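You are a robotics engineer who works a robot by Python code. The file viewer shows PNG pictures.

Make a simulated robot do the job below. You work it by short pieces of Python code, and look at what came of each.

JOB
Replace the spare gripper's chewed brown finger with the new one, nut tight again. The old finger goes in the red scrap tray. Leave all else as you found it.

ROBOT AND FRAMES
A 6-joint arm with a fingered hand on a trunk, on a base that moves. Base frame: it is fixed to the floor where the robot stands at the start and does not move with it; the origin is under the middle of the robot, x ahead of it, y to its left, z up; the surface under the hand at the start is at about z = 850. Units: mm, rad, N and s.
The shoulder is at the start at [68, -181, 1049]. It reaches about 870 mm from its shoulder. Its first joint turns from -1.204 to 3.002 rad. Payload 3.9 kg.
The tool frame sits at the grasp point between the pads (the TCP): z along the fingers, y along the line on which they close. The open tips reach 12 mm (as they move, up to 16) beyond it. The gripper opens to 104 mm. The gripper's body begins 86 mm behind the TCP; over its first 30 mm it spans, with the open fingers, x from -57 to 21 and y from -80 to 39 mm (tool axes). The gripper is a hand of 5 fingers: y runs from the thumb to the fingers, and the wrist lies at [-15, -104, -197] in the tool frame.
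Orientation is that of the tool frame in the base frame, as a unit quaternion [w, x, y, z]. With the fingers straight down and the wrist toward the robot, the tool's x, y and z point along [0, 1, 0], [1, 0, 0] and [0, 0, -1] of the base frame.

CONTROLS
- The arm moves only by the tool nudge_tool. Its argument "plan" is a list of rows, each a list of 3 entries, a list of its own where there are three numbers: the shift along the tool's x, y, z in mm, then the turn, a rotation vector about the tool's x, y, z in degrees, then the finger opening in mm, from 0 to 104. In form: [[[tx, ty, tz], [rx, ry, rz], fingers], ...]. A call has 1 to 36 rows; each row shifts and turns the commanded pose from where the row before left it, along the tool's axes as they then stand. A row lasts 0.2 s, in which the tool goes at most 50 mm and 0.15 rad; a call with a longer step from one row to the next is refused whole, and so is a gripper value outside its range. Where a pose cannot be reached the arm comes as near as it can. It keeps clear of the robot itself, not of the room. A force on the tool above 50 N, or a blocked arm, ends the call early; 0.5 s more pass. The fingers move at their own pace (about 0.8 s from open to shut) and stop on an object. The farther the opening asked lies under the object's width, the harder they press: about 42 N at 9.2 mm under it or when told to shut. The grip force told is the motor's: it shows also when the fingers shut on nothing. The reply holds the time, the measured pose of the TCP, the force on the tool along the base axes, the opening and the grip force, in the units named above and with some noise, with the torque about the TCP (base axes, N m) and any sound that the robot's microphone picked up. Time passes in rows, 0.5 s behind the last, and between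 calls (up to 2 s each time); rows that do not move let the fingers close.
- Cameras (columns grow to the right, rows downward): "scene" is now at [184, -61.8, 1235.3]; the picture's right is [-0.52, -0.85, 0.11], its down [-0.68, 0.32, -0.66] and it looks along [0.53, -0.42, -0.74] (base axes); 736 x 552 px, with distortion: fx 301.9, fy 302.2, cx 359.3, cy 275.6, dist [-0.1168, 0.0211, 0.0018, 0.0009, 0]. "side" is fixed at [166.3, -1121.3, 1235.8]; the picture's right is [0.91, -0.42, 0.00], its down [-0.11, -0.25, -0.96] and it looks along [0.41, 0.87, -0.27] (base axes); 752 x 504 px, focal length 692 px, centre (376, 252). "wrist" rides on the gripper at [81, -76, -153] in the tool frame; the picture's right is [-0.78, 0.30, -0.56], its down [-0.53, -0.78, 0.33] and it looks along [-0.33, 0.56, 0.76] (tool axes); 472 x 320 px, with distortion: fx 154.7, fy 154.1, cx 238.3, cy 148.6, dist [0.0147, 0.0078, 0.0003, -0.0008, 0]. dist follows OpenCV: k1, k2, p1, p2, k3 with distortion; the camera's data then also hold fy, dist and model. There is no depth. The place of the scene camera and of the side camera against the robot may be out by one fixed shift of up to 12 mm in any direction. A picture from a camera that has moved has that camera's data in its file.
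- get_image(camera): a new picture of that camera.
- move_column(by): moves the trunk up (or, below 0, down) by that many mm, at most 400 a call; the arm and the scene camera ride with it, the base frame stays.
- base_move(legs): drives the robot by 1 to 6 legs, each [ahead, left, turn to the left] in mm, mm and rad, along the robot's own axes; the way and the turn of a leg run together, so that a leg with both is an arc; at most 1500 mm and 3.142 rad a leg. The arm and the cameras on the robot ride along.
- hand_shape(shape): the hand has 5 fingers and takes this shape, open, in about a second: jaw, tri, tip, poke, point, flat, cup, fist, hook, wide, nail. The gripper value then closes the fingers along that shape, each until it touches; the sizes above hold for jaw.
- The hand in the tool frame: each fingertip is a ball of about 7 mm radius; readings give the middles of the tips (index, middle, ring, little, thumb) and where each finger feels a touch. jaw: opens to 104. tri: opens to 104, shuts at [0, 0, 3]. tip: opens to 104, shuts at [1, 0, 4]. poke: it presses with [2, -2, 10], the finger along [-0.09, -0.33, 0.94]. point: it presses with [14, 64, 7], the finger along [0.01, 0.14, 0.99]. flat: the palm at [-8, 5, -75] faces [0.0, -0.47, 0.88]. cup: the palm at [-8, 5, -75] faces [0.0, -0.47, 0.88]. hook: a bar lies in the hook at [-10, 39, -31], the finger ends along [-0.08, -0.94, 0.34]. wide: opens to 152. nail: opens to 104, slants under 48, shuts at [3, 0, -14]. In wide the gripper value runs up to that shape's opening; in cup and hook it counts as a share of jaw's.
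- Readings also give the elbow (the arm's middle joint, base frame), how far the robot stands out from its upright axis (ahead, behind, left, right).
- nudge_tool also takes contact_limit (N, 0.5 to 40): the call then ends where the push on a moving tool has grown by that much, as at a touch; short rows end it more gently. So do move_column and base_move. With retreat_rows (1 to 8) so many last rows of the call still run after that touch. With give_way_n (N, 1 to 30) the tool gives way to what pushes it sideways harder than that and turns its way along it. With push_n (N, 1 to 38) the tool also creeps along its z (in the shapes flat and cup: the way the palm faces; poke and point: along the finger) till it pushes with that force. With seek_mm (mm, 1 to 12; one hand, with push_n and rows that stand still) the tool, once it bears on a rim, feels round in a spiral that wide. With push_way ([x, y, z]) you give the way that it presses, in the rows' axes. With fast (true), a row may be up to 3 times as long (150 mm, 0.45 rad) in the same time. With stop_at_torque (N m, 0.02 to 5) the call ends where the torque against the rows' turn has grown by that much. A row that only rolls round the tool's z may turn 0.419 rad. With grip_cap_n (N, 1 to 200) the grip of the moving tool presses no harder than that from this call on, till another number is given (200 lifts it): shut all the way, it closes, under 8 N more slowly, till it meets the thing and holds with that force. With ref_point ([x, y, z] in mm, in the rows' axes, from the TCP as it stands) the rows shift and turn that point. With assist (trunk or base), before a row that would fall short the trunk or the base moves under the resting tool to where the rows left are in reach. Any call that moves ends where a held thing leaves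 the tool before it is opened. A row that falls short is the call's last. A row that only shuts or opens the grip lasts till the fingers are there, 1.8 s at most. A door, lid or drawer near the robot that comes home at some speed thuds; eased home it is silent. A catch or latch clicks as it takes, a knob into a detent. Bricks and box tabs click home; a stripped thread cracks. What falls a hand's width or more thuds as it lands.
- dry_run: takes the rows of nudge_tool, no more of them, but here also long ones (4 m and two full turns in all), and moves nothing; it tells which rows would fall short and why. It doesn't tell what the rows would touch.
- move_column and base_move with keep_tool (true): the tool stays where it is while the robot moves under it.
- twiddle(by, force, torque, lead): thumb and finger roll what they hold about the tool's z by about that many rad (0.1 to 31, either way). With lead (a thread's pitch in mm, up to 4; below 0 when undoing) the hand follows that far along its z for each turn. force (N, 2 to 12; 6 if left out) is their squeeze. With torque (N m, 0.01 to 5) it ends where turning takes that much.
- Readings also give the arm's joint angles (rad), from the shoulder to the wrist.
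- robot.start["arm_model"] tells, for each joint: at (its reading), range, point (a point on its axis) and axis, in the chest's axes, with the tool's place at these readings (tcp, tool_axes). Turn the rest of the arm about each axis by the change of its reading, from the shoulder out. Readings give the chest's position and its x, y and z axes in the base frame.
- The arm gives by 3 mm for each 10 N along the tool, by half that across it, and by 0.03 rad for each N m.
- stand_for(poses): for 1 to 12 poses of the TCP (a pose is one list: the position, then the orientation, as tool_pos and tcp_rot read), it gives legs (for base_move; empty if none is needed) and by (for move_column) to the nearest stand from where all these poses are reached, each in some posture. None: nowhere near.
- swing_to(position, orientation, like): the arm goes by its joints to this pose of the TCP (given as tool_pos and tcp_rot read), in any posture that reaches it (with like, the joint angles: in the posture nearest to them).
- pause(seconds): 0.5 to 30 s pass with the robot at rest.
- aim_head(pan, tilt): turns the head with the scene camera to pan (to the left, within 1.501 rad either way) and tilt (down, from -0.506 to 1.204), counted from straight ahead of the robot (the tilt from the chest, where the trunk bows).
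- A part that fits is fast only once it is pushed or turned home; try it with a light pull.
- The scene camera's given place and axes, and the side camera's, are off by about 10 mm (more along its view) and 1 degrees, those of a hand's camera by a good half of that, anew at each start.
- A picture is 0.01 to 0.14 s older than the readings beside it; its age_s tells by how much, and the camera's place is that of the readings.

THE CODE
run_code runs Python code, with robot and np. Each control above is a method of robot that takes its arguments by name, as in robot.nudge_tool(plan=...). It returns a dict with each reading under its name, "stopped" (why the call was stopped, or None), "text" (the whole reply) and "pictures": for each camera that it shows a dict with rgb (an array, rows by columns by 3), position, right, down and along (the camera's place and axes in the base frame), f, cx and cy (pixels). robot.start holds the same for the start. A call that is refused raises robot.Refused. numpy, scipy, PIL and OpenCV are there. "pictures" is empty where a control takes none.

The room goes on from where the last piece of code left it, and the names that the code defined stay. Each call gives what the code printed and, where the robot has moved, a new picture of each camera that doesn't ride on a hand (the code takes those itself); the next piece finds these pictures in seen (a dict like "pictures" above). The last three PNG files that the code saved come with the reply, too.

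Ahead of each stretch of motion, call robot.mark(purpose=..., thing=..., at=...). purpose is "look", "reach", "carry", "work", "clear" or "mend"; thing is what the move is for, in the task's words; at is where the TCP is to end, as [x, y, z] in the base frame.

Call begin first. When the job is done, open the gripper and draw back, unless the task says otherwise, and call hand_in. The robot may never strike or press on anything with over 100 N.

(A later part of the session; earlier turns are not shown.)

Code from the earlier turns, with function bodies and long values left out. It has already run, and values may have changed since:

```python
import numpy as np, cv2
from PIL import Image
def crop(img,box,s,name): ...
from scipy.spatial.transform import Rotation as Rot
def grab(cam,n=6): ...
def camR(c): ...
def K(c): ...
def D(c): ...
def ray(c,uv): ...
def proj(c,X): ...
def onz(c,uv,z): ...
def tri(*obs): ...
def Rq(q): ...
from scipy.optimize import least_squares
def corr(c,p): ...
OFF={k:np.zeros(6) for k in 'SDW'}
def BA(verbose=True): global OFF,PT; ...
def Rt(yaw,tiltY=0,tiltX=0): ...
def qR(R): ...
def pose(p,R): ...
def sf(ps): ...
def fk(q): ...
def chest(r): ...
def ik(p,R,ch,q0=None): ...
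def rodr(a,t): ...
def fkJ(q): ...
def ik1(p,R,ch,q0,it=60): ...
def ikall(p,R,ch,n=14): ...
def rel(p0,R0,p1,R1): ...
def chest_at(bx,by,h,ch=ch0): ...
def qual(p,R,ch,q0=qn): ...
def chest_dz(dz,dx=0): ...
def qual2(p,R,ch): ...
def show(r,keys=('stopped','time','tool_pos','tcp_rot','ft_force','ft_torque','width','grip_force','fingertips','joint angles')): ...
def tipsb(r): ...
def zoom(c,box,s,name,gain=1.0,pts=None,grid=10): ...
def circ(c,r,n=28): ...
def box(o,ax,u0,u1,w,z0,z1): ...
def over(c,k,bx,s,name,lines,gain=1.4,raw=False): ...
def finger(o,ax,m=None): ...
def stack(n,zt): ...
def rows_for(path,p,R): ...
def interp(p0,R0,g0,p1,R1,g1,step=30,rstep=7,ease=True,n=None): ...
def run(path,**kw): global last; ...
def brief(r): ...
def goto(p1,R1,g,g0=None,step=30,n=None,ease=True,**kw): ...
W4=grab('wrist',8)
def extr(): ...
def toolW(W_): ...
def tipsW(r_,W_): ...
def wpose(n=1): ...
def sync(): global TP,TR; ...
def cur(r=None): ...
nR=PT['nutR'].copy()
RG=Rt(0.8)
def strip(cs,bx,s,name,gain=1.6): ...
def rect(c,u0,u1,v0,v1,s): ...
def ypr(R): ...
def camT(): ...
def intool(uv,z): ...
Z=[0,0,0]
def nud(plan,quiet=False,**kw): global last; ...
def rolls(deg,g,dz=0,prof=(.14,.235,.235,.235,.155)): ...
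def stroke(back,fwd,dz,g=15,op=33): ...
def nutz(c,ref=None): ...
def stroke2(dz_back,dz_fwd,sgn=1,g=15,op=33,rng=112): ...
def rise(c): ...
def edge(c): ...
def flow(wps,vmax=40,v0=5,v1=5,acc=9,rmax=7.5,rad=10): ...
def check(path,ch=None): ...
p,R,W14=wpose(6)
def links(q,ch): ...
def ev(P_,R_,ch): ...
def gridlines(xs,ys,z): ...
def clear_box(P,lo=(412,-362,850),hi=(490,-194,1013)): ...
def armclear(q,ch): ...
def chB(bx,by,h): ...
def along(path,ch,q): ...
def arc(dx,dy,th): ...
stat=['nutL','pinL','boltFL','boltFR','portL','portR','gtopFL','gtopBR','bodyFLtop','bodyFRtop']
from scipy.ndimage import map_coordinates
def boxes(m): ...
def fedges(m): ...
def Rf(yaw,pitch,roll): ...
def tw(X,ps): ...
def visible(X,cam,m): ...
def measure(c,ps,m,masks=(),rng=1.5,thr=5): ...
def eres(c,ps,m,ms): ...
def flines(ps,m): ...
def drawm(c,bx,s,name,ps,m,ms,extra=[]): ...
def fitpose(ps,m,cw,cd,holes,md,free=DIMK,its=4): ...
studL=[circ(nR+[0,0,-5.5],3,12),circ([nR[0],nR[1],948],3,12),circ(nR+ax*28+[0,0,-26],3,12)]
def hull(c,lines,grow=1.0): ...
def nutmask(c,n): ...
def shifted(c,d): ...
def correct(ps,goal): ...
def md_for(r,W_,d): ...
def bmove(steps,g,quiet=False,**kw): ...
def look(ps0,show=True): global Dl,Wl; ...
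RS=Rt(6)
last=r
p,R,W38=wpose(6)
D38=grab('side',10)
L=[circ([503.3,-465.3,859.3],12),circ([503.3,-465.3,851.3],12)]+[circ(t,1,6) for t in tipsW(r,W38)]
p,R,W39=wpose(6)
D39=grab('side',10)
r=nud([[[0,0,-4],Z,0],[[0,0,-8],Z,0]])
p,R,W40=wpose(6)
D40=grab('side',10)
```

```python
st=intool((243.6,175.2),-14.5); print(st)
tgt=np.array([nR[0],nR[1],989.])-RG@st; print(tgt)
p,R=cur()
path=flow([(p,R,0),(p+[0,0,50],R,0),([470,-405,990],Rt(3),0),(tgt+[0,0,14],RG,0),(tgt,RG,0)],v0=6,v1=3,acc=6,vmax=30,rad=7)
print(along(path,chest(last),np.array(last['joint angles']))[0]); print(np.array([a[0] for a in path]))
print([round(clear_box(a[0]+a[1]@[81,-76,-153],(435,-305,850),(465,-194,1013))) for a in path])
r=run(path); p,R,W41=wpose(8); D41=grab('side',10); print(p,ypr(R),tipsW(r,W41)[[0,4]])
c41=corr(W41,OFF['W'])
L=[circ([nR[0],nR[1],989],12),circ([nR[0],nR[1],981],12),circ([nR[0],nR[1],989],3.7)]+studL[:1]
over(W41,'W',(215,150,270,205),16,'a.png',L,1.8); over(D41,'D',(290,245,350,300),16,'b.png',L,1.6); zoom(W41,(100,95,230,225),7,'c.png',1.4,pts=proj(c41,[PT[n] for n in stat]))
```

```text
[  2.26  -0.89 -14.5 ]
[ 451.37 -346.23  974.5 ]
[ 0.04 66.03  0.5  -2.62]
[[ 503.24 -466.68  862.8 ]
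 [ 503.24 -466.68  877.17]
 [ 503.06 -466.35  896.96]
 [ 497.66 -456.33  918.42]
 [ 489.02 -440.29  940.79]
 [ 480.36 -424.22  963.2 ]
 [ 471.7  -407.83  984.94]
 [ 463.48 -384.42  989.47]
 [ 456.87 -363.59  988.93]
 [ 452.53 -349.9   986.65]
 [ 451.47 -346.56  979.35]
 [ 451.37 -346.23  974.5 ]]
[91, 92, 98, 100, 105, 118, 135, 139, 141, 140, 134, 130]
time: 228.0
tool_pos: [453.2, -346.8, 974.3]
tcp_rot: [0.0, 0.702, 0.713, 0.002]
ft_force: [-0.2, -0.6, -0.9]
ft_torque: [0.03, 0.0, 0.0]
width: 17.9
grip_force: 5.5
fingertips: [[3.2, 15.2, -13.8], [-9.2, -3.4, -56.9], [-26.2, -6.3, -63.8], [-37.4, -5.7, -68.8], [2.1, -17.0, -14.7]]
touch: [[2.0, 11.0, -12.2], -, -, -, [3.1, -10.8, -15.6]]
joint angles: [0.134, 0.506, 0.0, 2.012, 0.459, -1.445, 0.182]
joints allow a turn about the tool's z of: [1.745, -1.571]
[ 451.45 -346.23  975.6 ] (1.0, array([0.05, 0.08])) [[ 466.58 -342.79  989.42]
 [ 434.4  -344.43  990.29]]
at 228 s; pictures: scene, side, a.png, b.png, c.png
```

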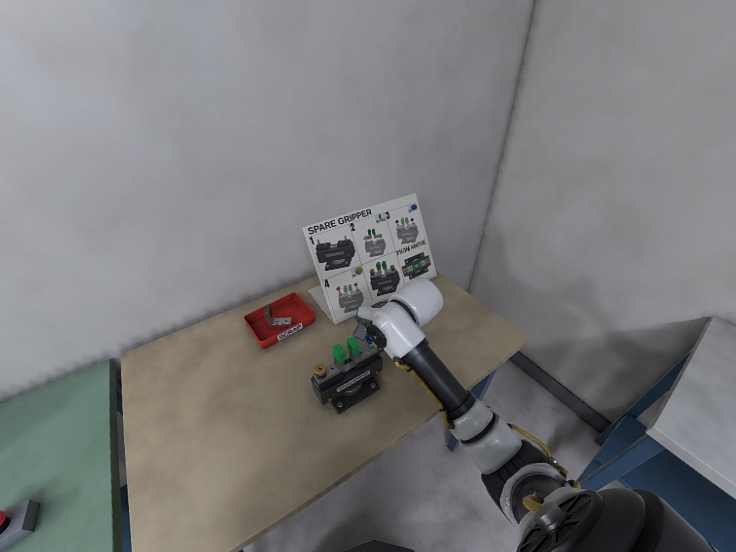

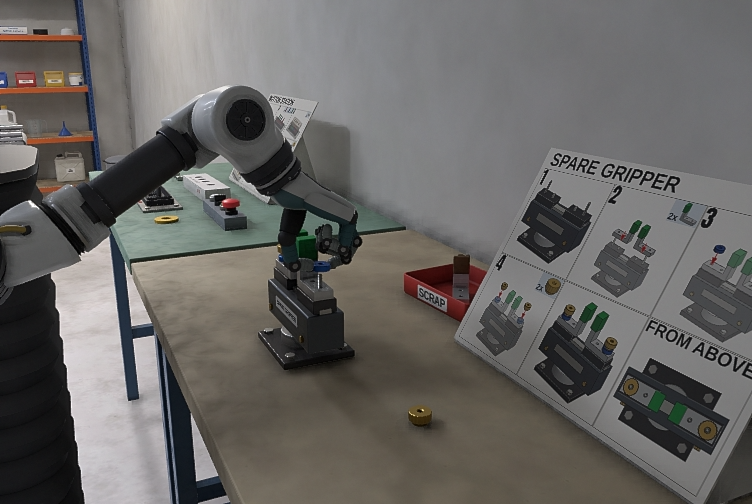

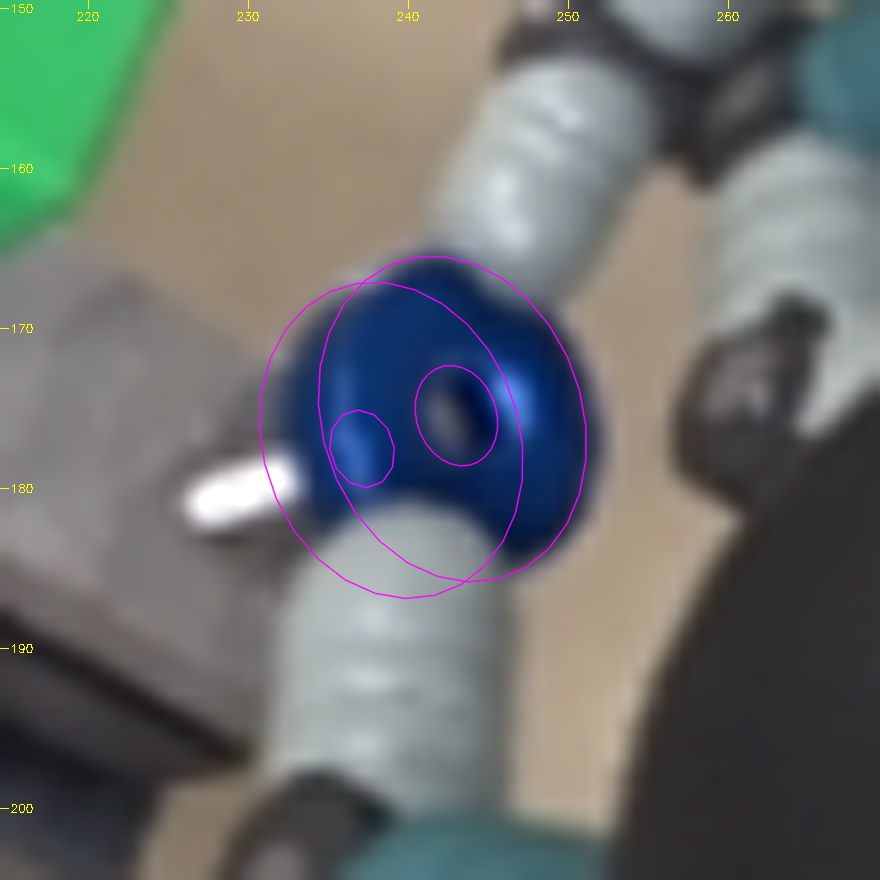

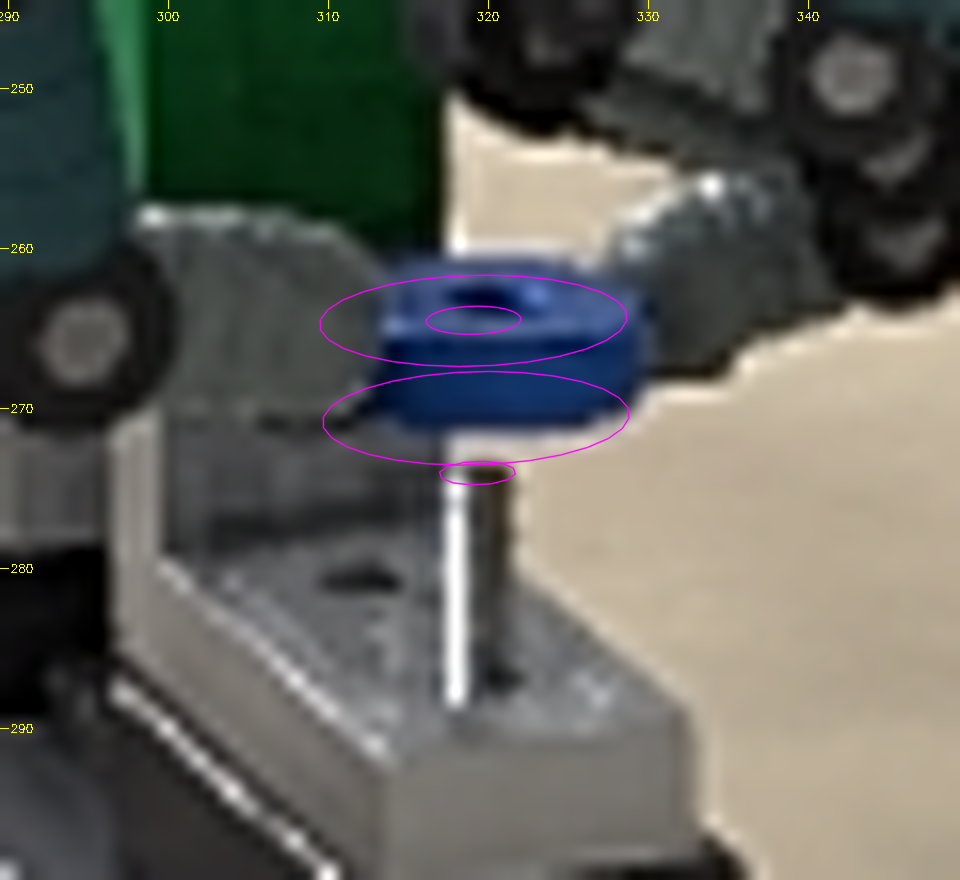

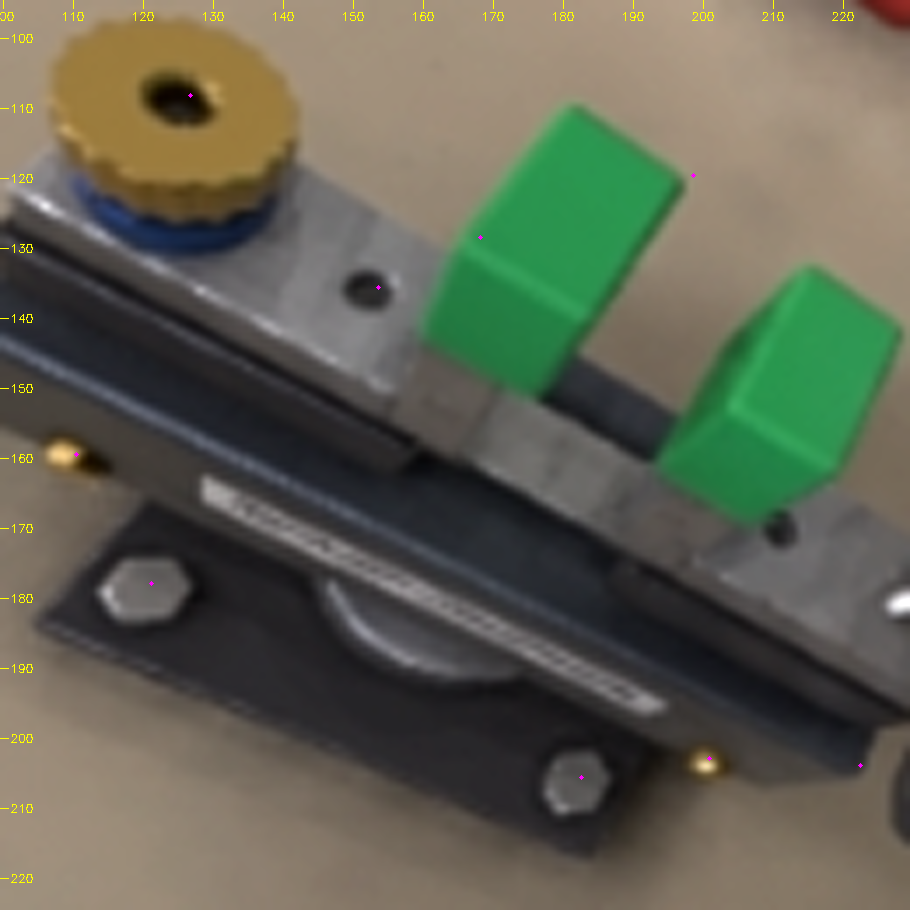

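```python
def pnp(W_,picks):
    c=corr(W_,OFF['W']); X=[PT[n] for n in picks]; uv=np.array(list(picks.values()))
    s=least_squares(lambda x: np.r_[(proj(corr(c,x),X)-uv).ravel()/.3,x/[1.5,1.5,1.5,.2,.2,.2]],np.zeros(6))
    c2=corr(c,s.x); print('shift',c2['position']-c['position'],s.x[3:],np.abs(proj(c2,X)-uv).max()); return c2
c41=pnp(W41,dict(nutL=(125.1,108.7),pinL=(152,136),boltFL=(120.4,178.8),boltFR=(181.8,206.2),gtopFL=(166.3,129.2),gtopBR=(197.3,120.7),portR=(200.4,203.6)))
d41=corr(D41,OFF['D'])
def ringpts(c3,rv,r,dz,n=48):
    a=np.linspace(0,2*np.pi,n,endpoint=False); return np.c_[r*np.cos(a),r*np.sin(a),np.full(n,dz)]@Rot.from_rotvec(np.radians([rv[0],rv[1],0])).as_matrix().T+c3
def ringfit(x0,specs,its=3,rng=1.4):
    # specs: (cam, radius, dz, keep(uv)->bool)
    x=np.array(x0,float)
    for it in range(its):
        M=[]
        for c,rad,dz,keep in specs:
            uv=proj(c,ringpts(x[:3],x[3:5],rad+x[5],dz)); T=np.roll(uv,-1,0)-np.roll(uv,1,0); T/=np.linalg.norm(T,axis=1)[:,None]; N=np.c_[-T[:,1],T[:,0]]
            g_=c['rgb'].astype(float)@[.3,.5,.2]; mm=[]
            for i,(u,n) in enumerate(zip(uv,N)):
                if not keep(u): continue
                ds=np.arange(-rng,rng+.01,.1); x_,y_=int(u[0])-8,int(u[1])-8; pa=g_[y_:y_+17,x_:x_+17]
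                f=lambda o: map_coordinates(pa,[u[1]-y_+n[1]*(ds+o),u[0]-x_+n[0]*(ds+o)],order=3,mode='nearest')
                g=np.abs(f(.5)-f(-.5)); j=g.argmax()
                if g[j]>4 and 0<j<len(ds)-1: mm.append((i,u+n*ds[j],n))
            M.append(mm)
        def res(y):
            r=[]
            for (c,rad,dz,keep),mm in zip(specs,M):
                uv=proj(c,ringpts(y[:3],y[3:5],rad+y[5],dz)); r+=[((uv[i]-u)@n)/.4 for i,u,n in mm]
            return np.r_[r,y[3:5]/4,y[5]/.4]
        s=least_squares(res,x,loss='cauchy',f_scale=1.2); x=s.x
    return x,M,np.sqrt(np.diag(np.linalg.inv(s.jac.T@s.jac)))
def drawr(c,bx,s,name,lines,pts,gain=1.8):
    over(c,None,bx,s,name,lines,gain,raw=True); im=np.array(Image.open(name))
    for u in pts: cv2.circle(im,tuple(((u-bx[:2]+.5)*s).astype(int).tolist()),2,(255,255,0),-1)
    Image.fromarray(im).save(name)
X0=tri((c41,(243.9,175.0)),(d41,(319.9,263.0))); print(X0)
specs=[(c41,12,0,lambda u:u[0]>248 or (u[1]<167.5 and u[0]<243.5 and u[0]>239.5)),(c41,12,-8,lambda u:u[0]<238 and u[1]<181),
(d41,12,0,lambda u:u[0]>314.5 and u[0]<327),(d41,12,-8,lambda u:u[0]>314 and u[1]>269)]
x,M,sd=ringfit(np.r_[X0[0],0,0,0],specs); print(x,sd)
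L=[np.r_[a,a[:1]] for a in (ringpts(x[:3],x[3:5],12+x[5],0),ringpts(x[:3],x[3:5],12+x[5],-8),ringpts(x[:3],x[3:5],3.7,0))]+studL[:2]+[circ([nR[0],nR[1],959],3,12)]
drawr(c41,(220,155,262,195),20,'a.png',L,[m_[1] for m_ in M[0]+M[1]]); drawr(d41,(302,250,340,292),20,'b.png',L,[m_[1] for m_ in M[2]+M[3]])
print('bottom centre',ringpts(x[:3],x[3:5],0,-8)[0],nR)
```

```text
shift [ 1.36 -0.82  0.29] [-0.03  0.08 -0.05] 0.37722823637966485
(array([ 451.64, -344.37,  991.02]), [0.2, 0.2])
[ 451.95 -344.87  991.06   -0.02    3.33   -0.36] [0.19 0.12 0.11 0.66 1.15 0.1 ]
bottom centre [ 451.49 -344.88  983.08] [ 450.45 -343.98  981.93]
at 228 s; pictures: a.png, b.png
```

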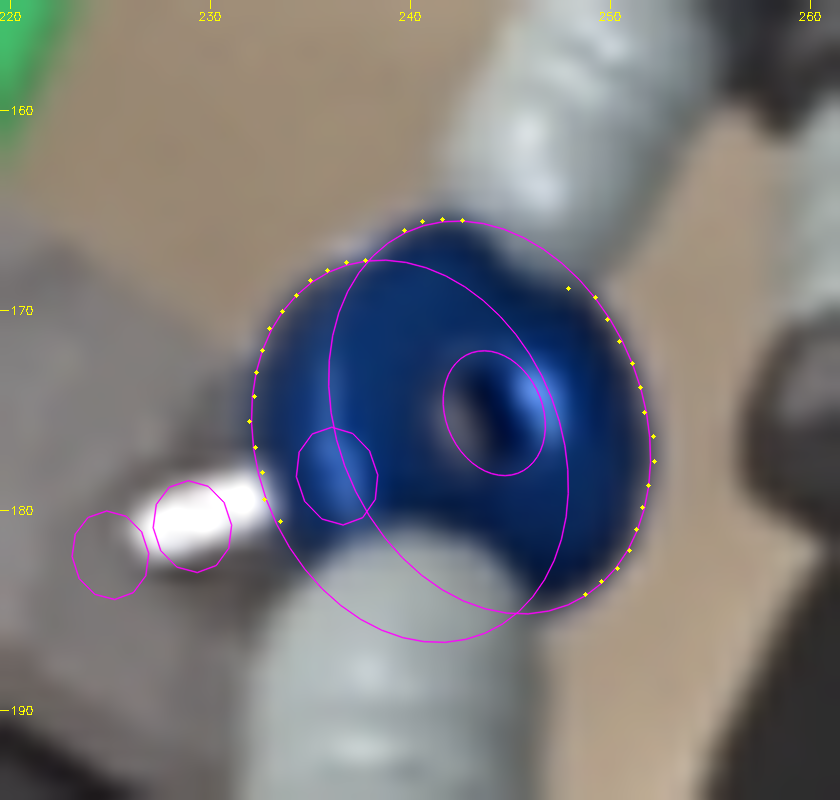

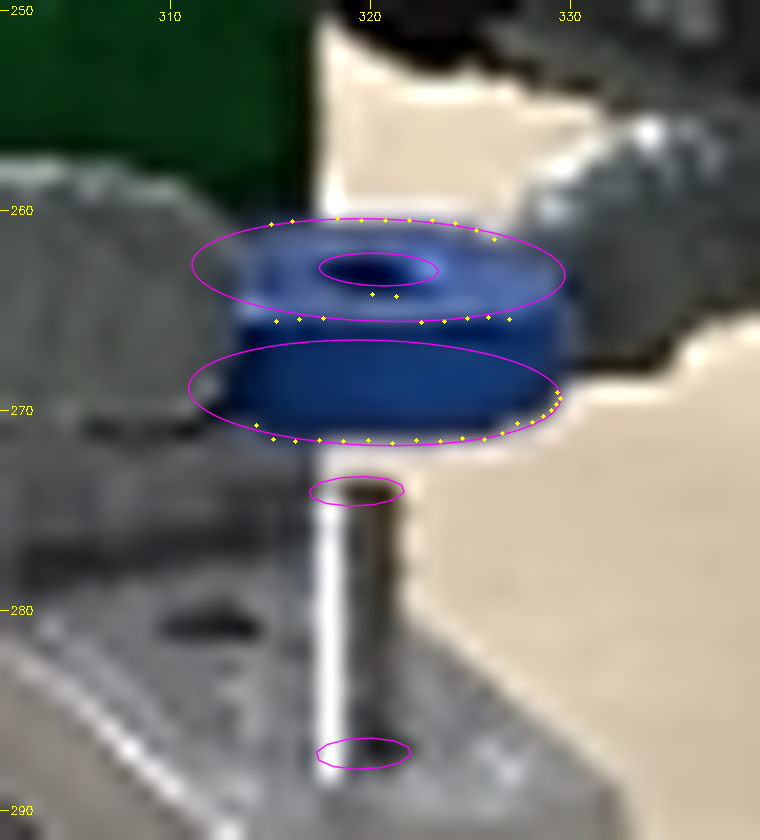

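```python
def blob(W_,uv,dark=True,rad=4):
    g=W_['rgb'].astype(float).mean(2); x0,y0=uv; Y,X=np.mgrid[int(y0)-9:int(y0)+10,int(x0)-9:int(x0)+10]; pa=g[Y,X]; c=np.array(uv,float)
    for i in range(6):
        d=np.hypot(X-c[0],Y-c[1]); ring=np.median(pa[(d>rad)&(d<rad+1.5)]); core=pa[d<=rad]; ext=core.min() if dark else np.percentile(core,70)
        w=np.clip((pa-ring)/(ext-ring),0,1); w=np.clip((w-.25)/.5,0,1)*(d<=rad); c=np.array([(w*X).sum(),(w*Y).sum()])/w.sum()
    return c
def track(Wa,ca,Wb,names,half=7):
    """refine camera of Wb by matching patches of Wa (camera ca), warped through level planes at the points' heights"""
    cb=corr(Wb,OFF['W']); ga=Wa['rgb'].astype(np.float32).mean(2); gb=Wb['rgb'].astype(np.float32).mean(2); picks={}
    for n in names:
        u0=proj(cb,PT[n])[0]; g=np.arange(-half,half+1); UV=np.stack(np.meshgrid(g,g),-1).reshape(-1,2)+u0
        X=np.array([onz(cb,u,PT[n][2]) for u in UV]); ua=proj(ca,X); T=map_coordinates(ga,[ua[:,1],ua[:,0]],order=3); T=(T-T.mean())/T.std()
        x_,y_=int(u0[0])-16,int(u0[1])-16; pa=gb[y_:y_+33,x_:x_+33]
        def f(d):
            I=map_coordinates(pa,[UV[:,1]+d[1]-y_,UV[:,0]+d[0]-x_],order=3,mode='nearest'); return (I-I.mean())/I.std()-T
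        s=min((least_squares(f,d0) for d0 in ([0,0],[-1.5,.7],[1.5,-.7])),key=lambda s:s.cost); picks[n]=u0+s.x
    return pnp(Wb,picks)
TN=['nutL','pinL','boltFL','boltFR','gtopFL','gtopBR']
r=bmove([[-.8,.5,-2],[-.6,.3,-2]],0,quiet=True); p,R,W42=wpose(8); D42=grab('side',10)
c42=track(W41,c41,W42,TN); d42=corr(D42,OFF['D'])
def sp_specs(c,d,x):
    v=proj(d,x[:3])[0]; return [(c,12,0,specs[0][3]),(c,12,-8,specs[1][3]),(d,12,0,lambda u:v[0]-5.5<u[0]<v[0]+7),(d,12,-8,lambda u:u[0]>v[0]-6 and u[1]>v[1]+6)]
x0=x.copy(); x0[:3]+=[-1.4,.8,-4]; x42,M,sd=ringfit(x0,sp_specs(c42,d42,x0)); print(x42,'bottom',ringpts(x42[:3],x42[3:5],0,-8)[0])
L=[np.r_[a,a[:1]] for a in (ringpts(x42[:3],x42[3:5],12+x42[5],0),ringpts(x42[:3],x42[3:5],12+x42[5],-8))]+studL[:2]
drawr(c42,(220,155,262,195),20,'a.png',L,[m_[1] for m_ in M[0]+M[1]]); drawr(d42,(302,250,340,292),20,'b.png',L,[m_[1] for m_ in M[2]+M[3]])
```

```text
228.9 None [451.1, -345.6, 970.1] 0.9 F [0.0, 0.2, -1.0] None T [0.04, -0.01, -0.03] w 17.9 4.6 []
shift [-0.31  0.41 -0.23] [ 0.06  0.04 -0.06] 0.08329044115612305
[ 450.49 -343.66  986.94   -0.21    1.27   -0.38] bottom [ 450.31 -343.69  978.94]
at 229 s; pictures: scene, side, a.png, b.png
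```

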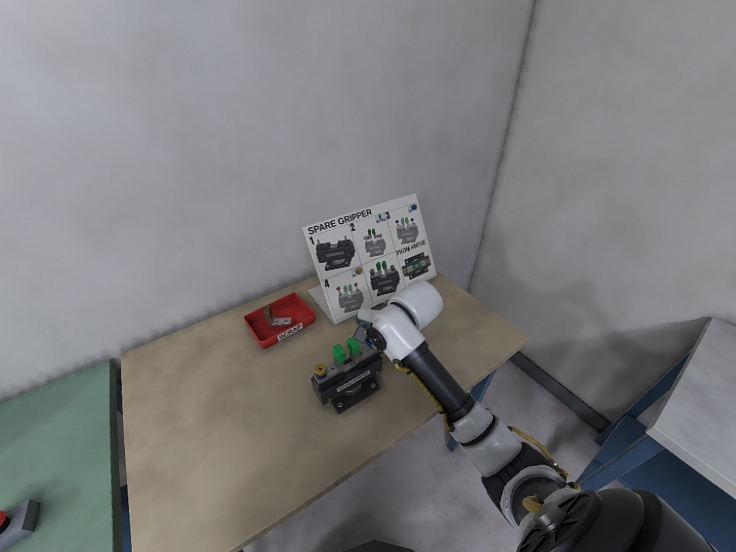

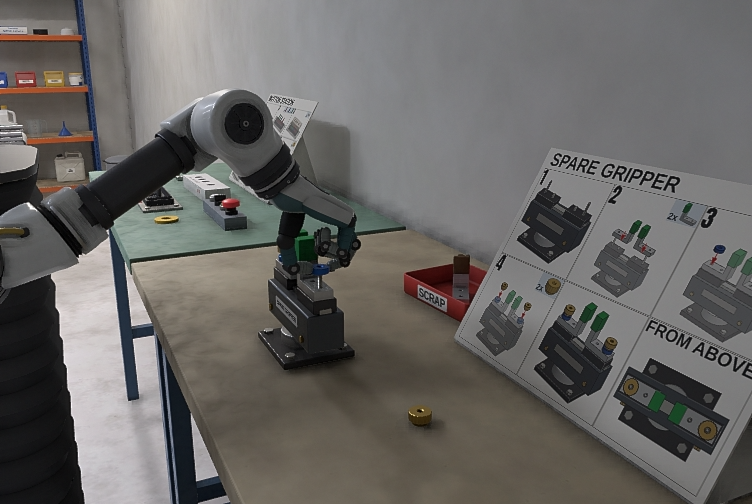

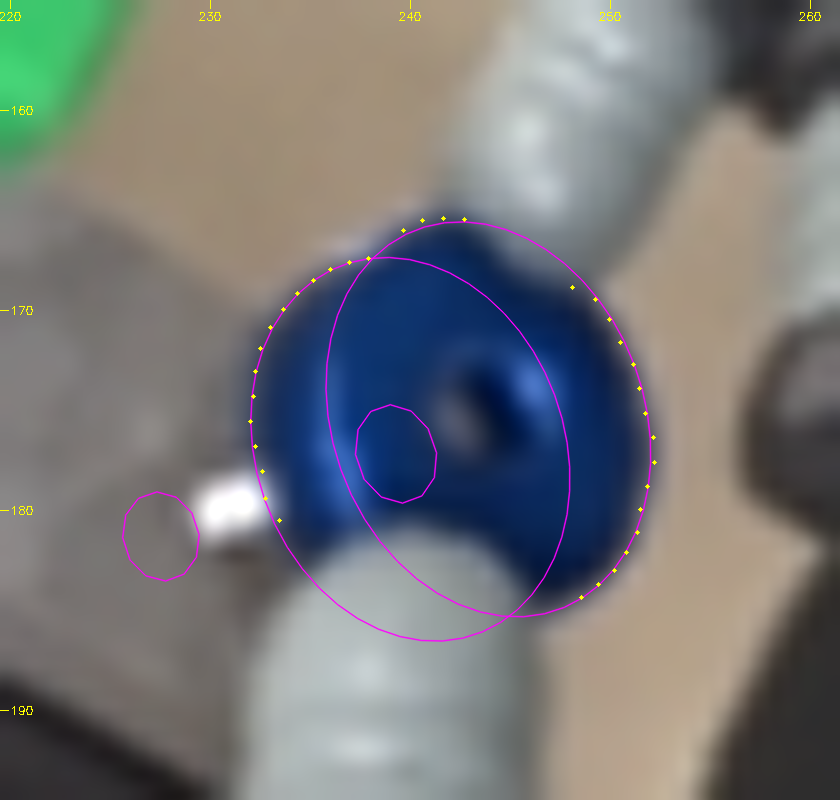

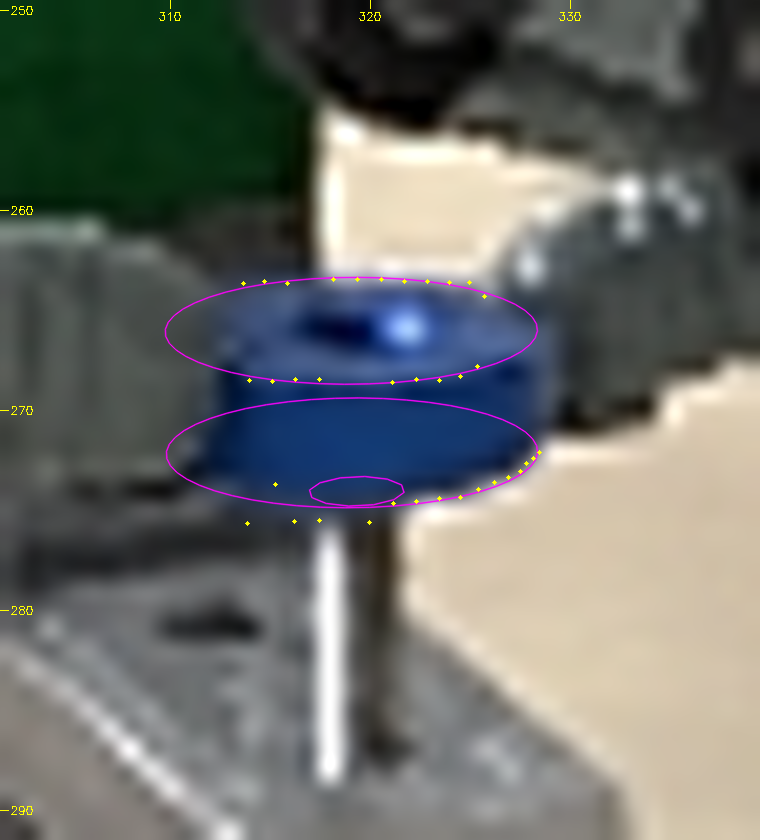

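```python
robot.mark(purpose='work',thing='blue spacer',at=[451,-346,950])
r=bmove([[0,-.1,-1.5]]*3+[[0,0,-2]]+[[0,0,-3]]*4+[[0,0,-1.5]]*2,0,contact_limit=2.0); p,R,W43=wpose(8); D43=grab('side',10); print(p)
L=stack(nR,nR[2])[2:]+studL[:1]
over(W43,'W',(215,150,270,205),14,'a.png',L,1.8); over(D43,'D',(290,250,350,305),15,'b.png',L,1.6)
```

```text
time: 230.4
tool_pos: [451.7, -345.6, 966.9]
tcp_rot: [0.0, 0.702, 0.713, 0.002]
ft_force: [0.5, 0.4, -0.3]
ft_torque: [-0.01, -0.02, 0.02]
width: 18.8
grip_force: 4.6
fingertips: [[3.2, 15.2, -13.8], [-9.2, -3.4, -56.9], [-25.1, -4.9, -63.8], [-37.4, -5.7, -68.8], [3.6, -17.3, -14.4]]
touch: [[1.1, 11.1, -12.2], -, -, -, [3.2, -11.9, -15.0]]
joint angles: [0.119, 0.497, 0.0, 2.007, 0.449, -1.424, 0.176]
joints allow a turn about the tool's z of: [1.745, -1.571]
stopped in row 5: the force on the tool changed by as much as was asked; the commanded pose now lies on the row's line, as far along as the tool got
[ 449.99 -346.34  967.74]
at 230 s; pictures: scene, side, a.png, b.png
```

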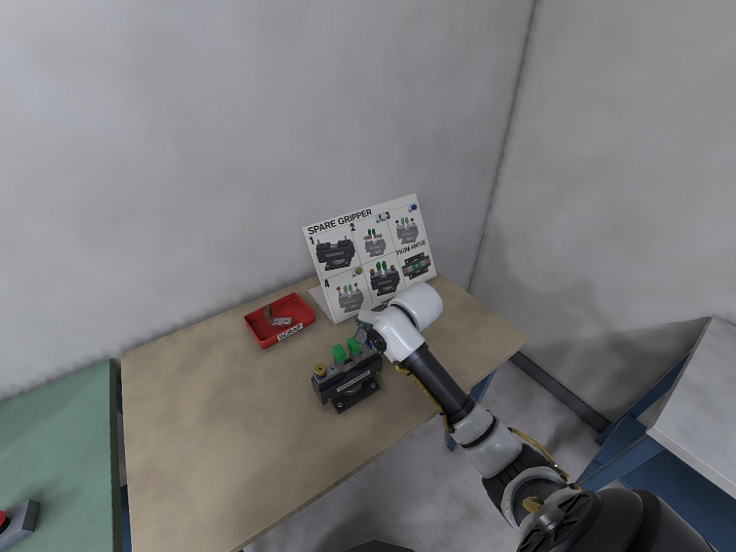

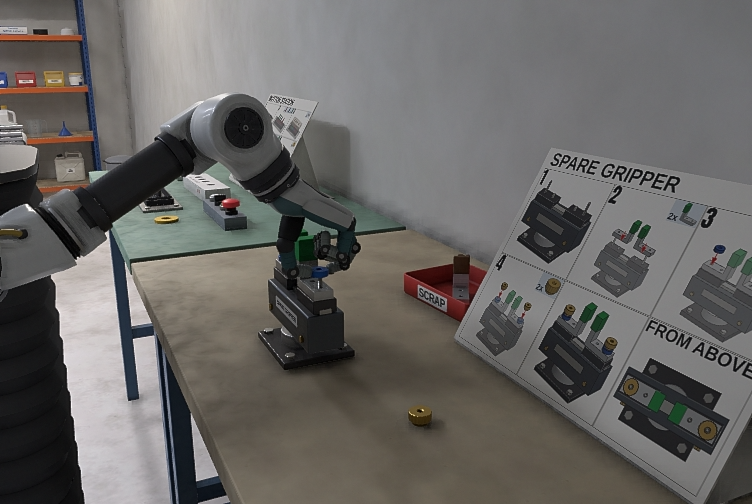

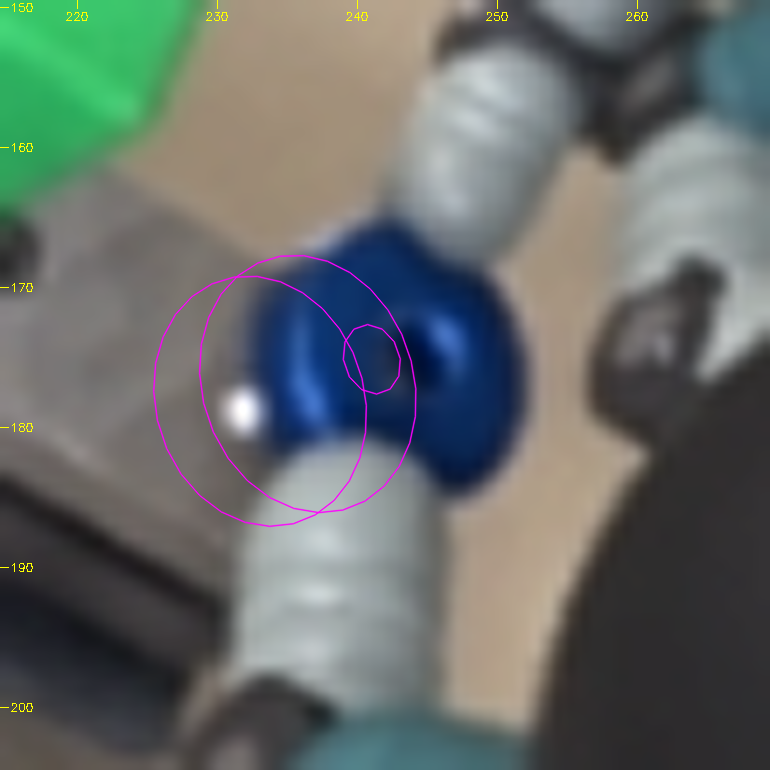

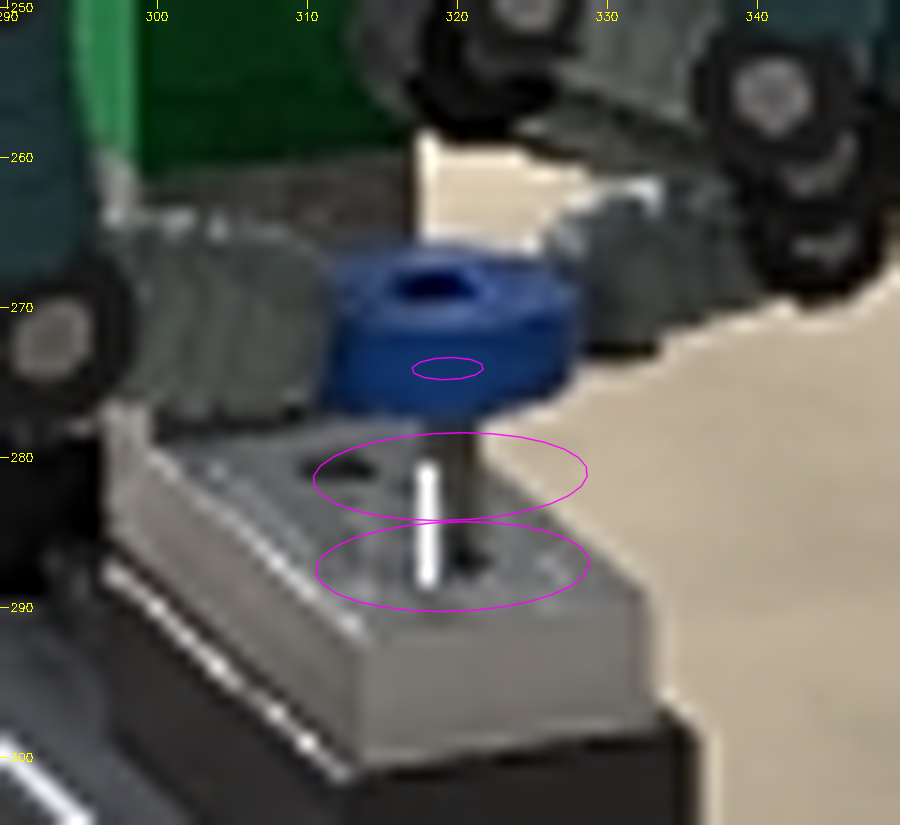

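```python
c43=track(W41,c41,W43,TN); d43=corr(D43,OFF['D'])
x0=x42.copy(); x0[:3]+=[-.7,0,-3]; x43,M,sd=ringfit(x0,sp_specs(c43,d43,x0)); print(x43,sd,'bottom',ringpts(x43[:3],x43[3:5],0,-8)[0])
L=[np.r_[a,a[:1]] for a in (ringpts(x43[:3],x43[3:5],12+x43[5],0),ringpts(x43[:3],x43[3:5],12+x43[5],-8))]+studL[:2]
drawr(c43,(220,155,262,195),20,'a.png',L,[m_[1] for m_ in M[0]+M[1]]); drawr(d43,(302,252,340,294),20,'b.png',L,[m_[1] for m_ in M[2]+M[3]])
# stud check from the earlier bare-stud views
c14=track(W4,corr(W4,OFF['W']),W14,TN)
drawr(c14,(225,160,255,192),25,'c.png',[circ([nR[0],nR[1],976.4],3,16),circ([nR[0],nR[1],967],3,16)],[],1.3)
```

```text
shift [0.68 0.18 0.33] [ 0.04  0.07 -0.05] 0.12271534196744938
[ 449.44 -344.01  983.68    0.25    0.95   -0.38] [0.19 0.13 0.13 0.88 1.13 0.11] bottom [ 449.31 -343.97  975.68]
shift [-0.85 -0.62  0.38] [-0.03 -0.17  0.04] 0.21191490340757468
at 230 s; pictures: a.png, b.png, c.png
```

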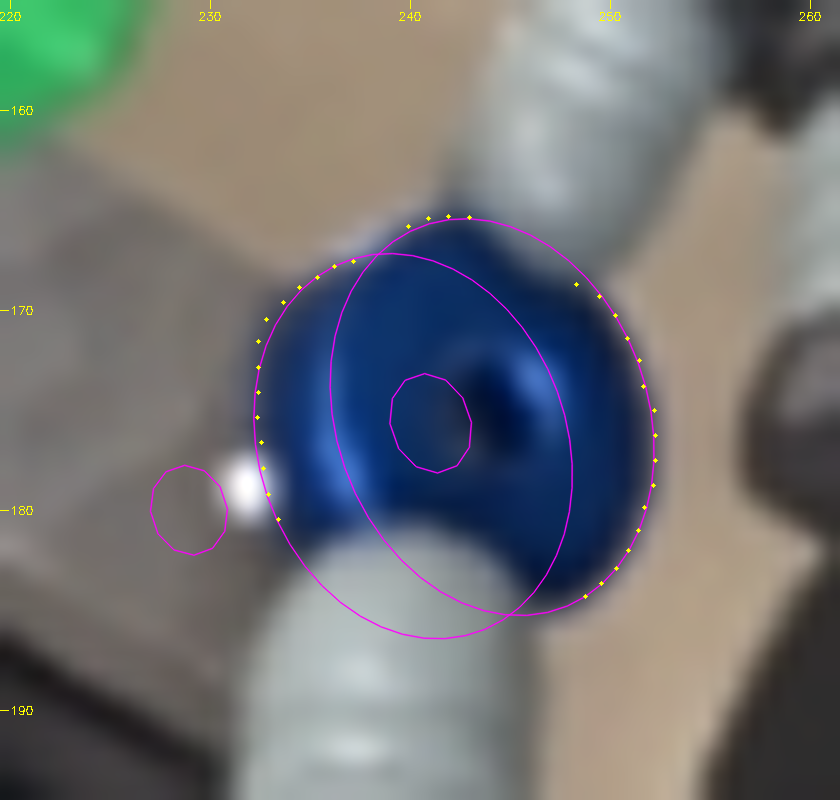

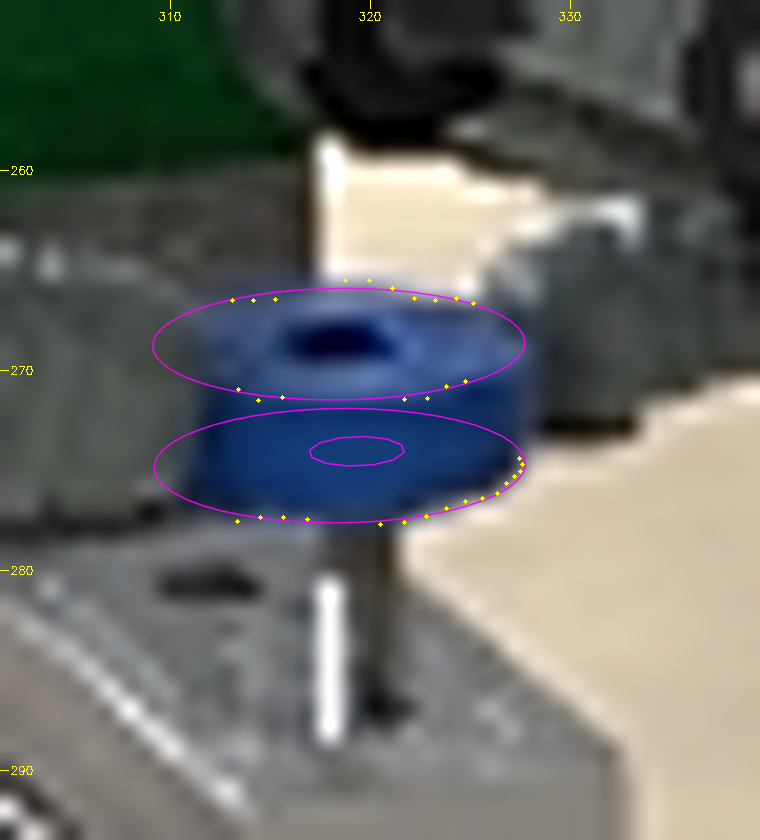

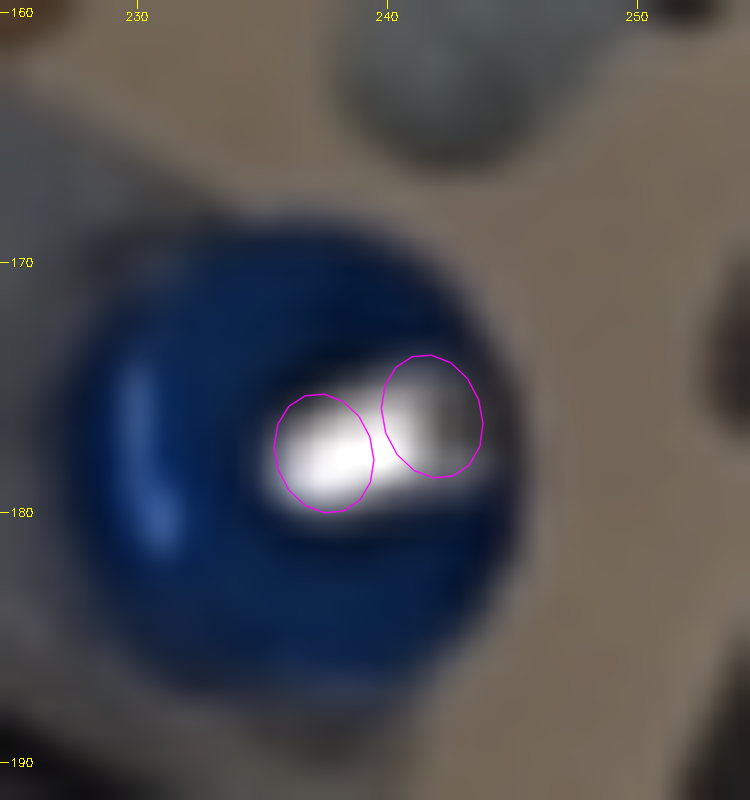

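```python
r=bmove([[1.2,-.3,.3],[0,0,-1],[0,0,-1.5],[0,0,-1.5],[0,0,-2]]+[[0,0,-3]]*3+[[0,0,-1.5]]*3,0,contact_limit=2.0); p,R,W44=wpose(8); D44=grab('side',10); print(p)
L=stack(nR,nR[2])[2:]+studL[:1]
over(W44,'W',(215,150,270,205),14,'a.png',L,1.8); over(D44,'D',(290,250,350,305),15,'b.png',L,1.6)
```

```text
time: 233.2
tool_pos: [450.5, -346.5, 950.9]
tcp_rot: [0.0, 0.702, 0.713, 0.002]
ft_force: [0.3, -0.6, -0.9]
ft_torque: [0.03, 0.01, 0.01]
width: 18.8
grip_force: 5.1
fingertips: [[2.8, 15.7, -14.6], [-9.2, -3.4, -56.9], [-25.1, -4.9, -63.8], [-37.4, -5.7, -68.8], [3.6, -17.3, -14.4]]
touch: [[0.8, 9.8, -11.8], -, -, -, [3.3, -11.9, -15.4]]
joint angles: [0.105, 0.476, 0.0, 1.972, 0.429, -1.386, 0.154]
joints allow a turn about the tool's z of: [1.92, -1.571]
stopped in row 11: the force on the tool changed by as much as was asked; the commanded pose now lies on the row's line, as far along as the tool got
[ 451.22 -346.58  951.87]
at 233 s; pictures: scene, side, a.png, b.png
```

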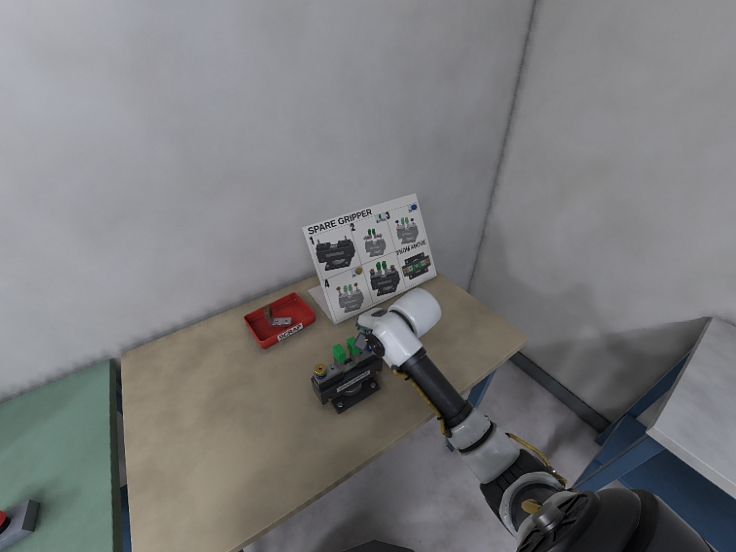

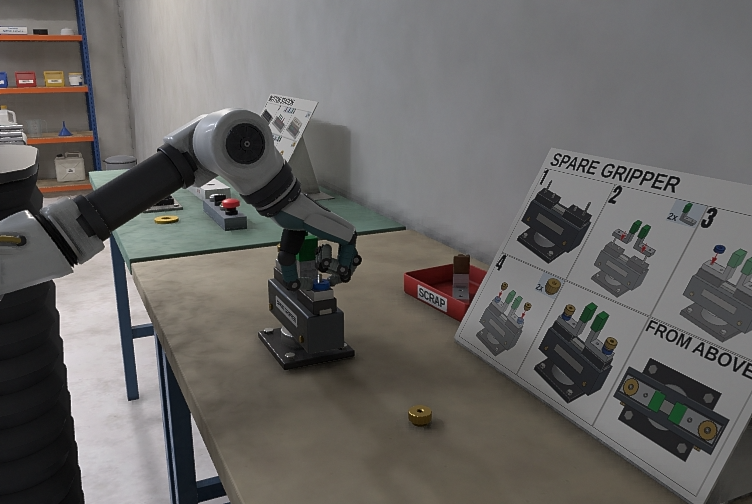

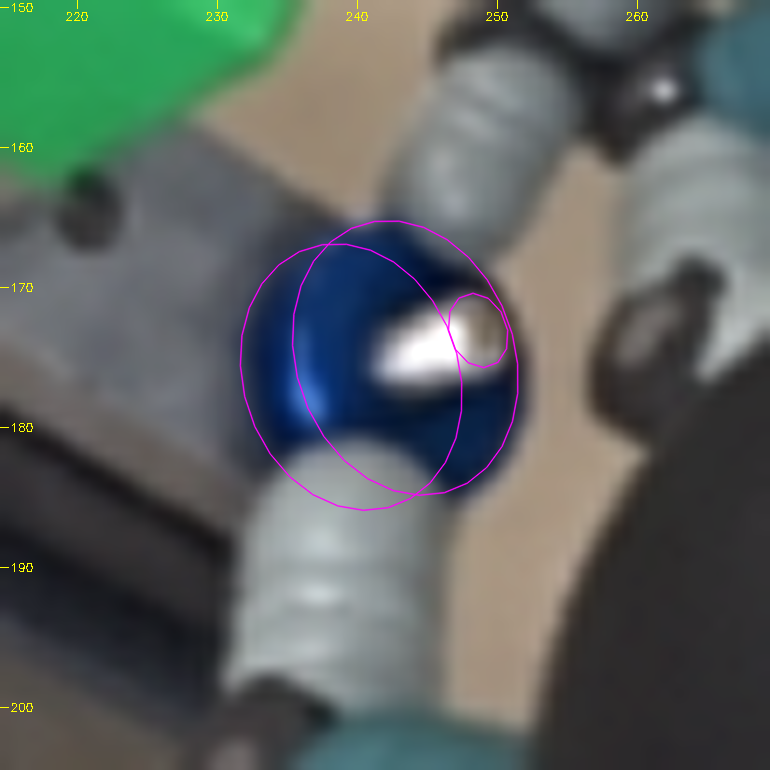

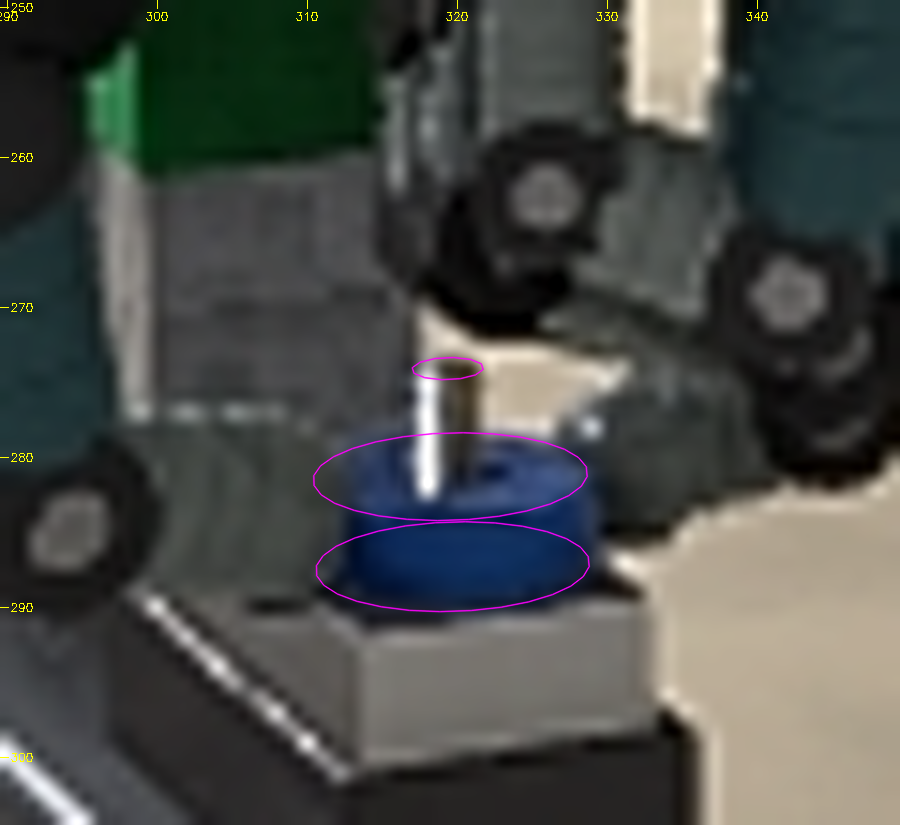

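```python
robot.mark(purpose='clear',thing='blue spacer',at=[451,-350,990])
r=nud([[[0,0,-.5],Z,36]],quiet=True)
NK=np.array([497.6,-525.8,866.5]); RN=Rt(12)
robot.mark(purpose='reach',thing='nut',at=NK.tolist())
p,R=cur()
path=flow([(p,R,36),(p+[0,0,36],R,38),([470,-420,985],Rt(5),44),(NK+[0,0,50],RN,46),(NK+[0,0,35],RN,46)],v0=6,v1=6,acc=8,rad=7)
print(along(path,chest(last),np.array(last['joint angles']))[0])
r=run(path)
r=robot.hand_shape(shape='tip'); last=r
p,R,W45=wpose(6); D45=grab('side',10); print(p,ypr(R))
L=[circ([497.2,-525.9,866.3],12.5),circ([497.2,-525.9,857],12.5)]
over(W45,'W',(200,150,260,210),12,'a.png',L,1.6); zoom(D45,(285,225,350,305),11,'b.png',1.6)
```

```text
234.6 None [451.7, -346.0, 950.1] 0.9 F [0.2, 0.7, -0.5] None T [0.02, -0.01, -0.01] w 36.0 0.1 []
[ 0.05 62.    0.51 51.45]
time: 237.2
tool_pos: [497.1, -525.4, 900.3]
tcp_rot: [-0.001, 0.63, 0.777, 0.001]
ft_force: [0.2, -0.5, -1.0]
ft_torque: [-0.01, -0.04, 0.01]
width: 45.2
grip_force: 0.0
fingertips: [[0.8, 29.5, -14.2], [-9.2, -2.2, -46.2], [-25.4, -7.3, -55.6], [-35.7, -8.2, -62.2], [1.0, -31.7, -15.3]]
joint angles: [0.417, 0.721, 0.0, 1.187, 0.965, -1.117, -0.532]
joints allow a turn about the tool's z of: [2.269, -0.524]
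[ 496.62 -526.08  901.87] (11.9, array([ 0.01, -0.01]))
at 238 s; pictures: scene, side, a.png, b.png
```

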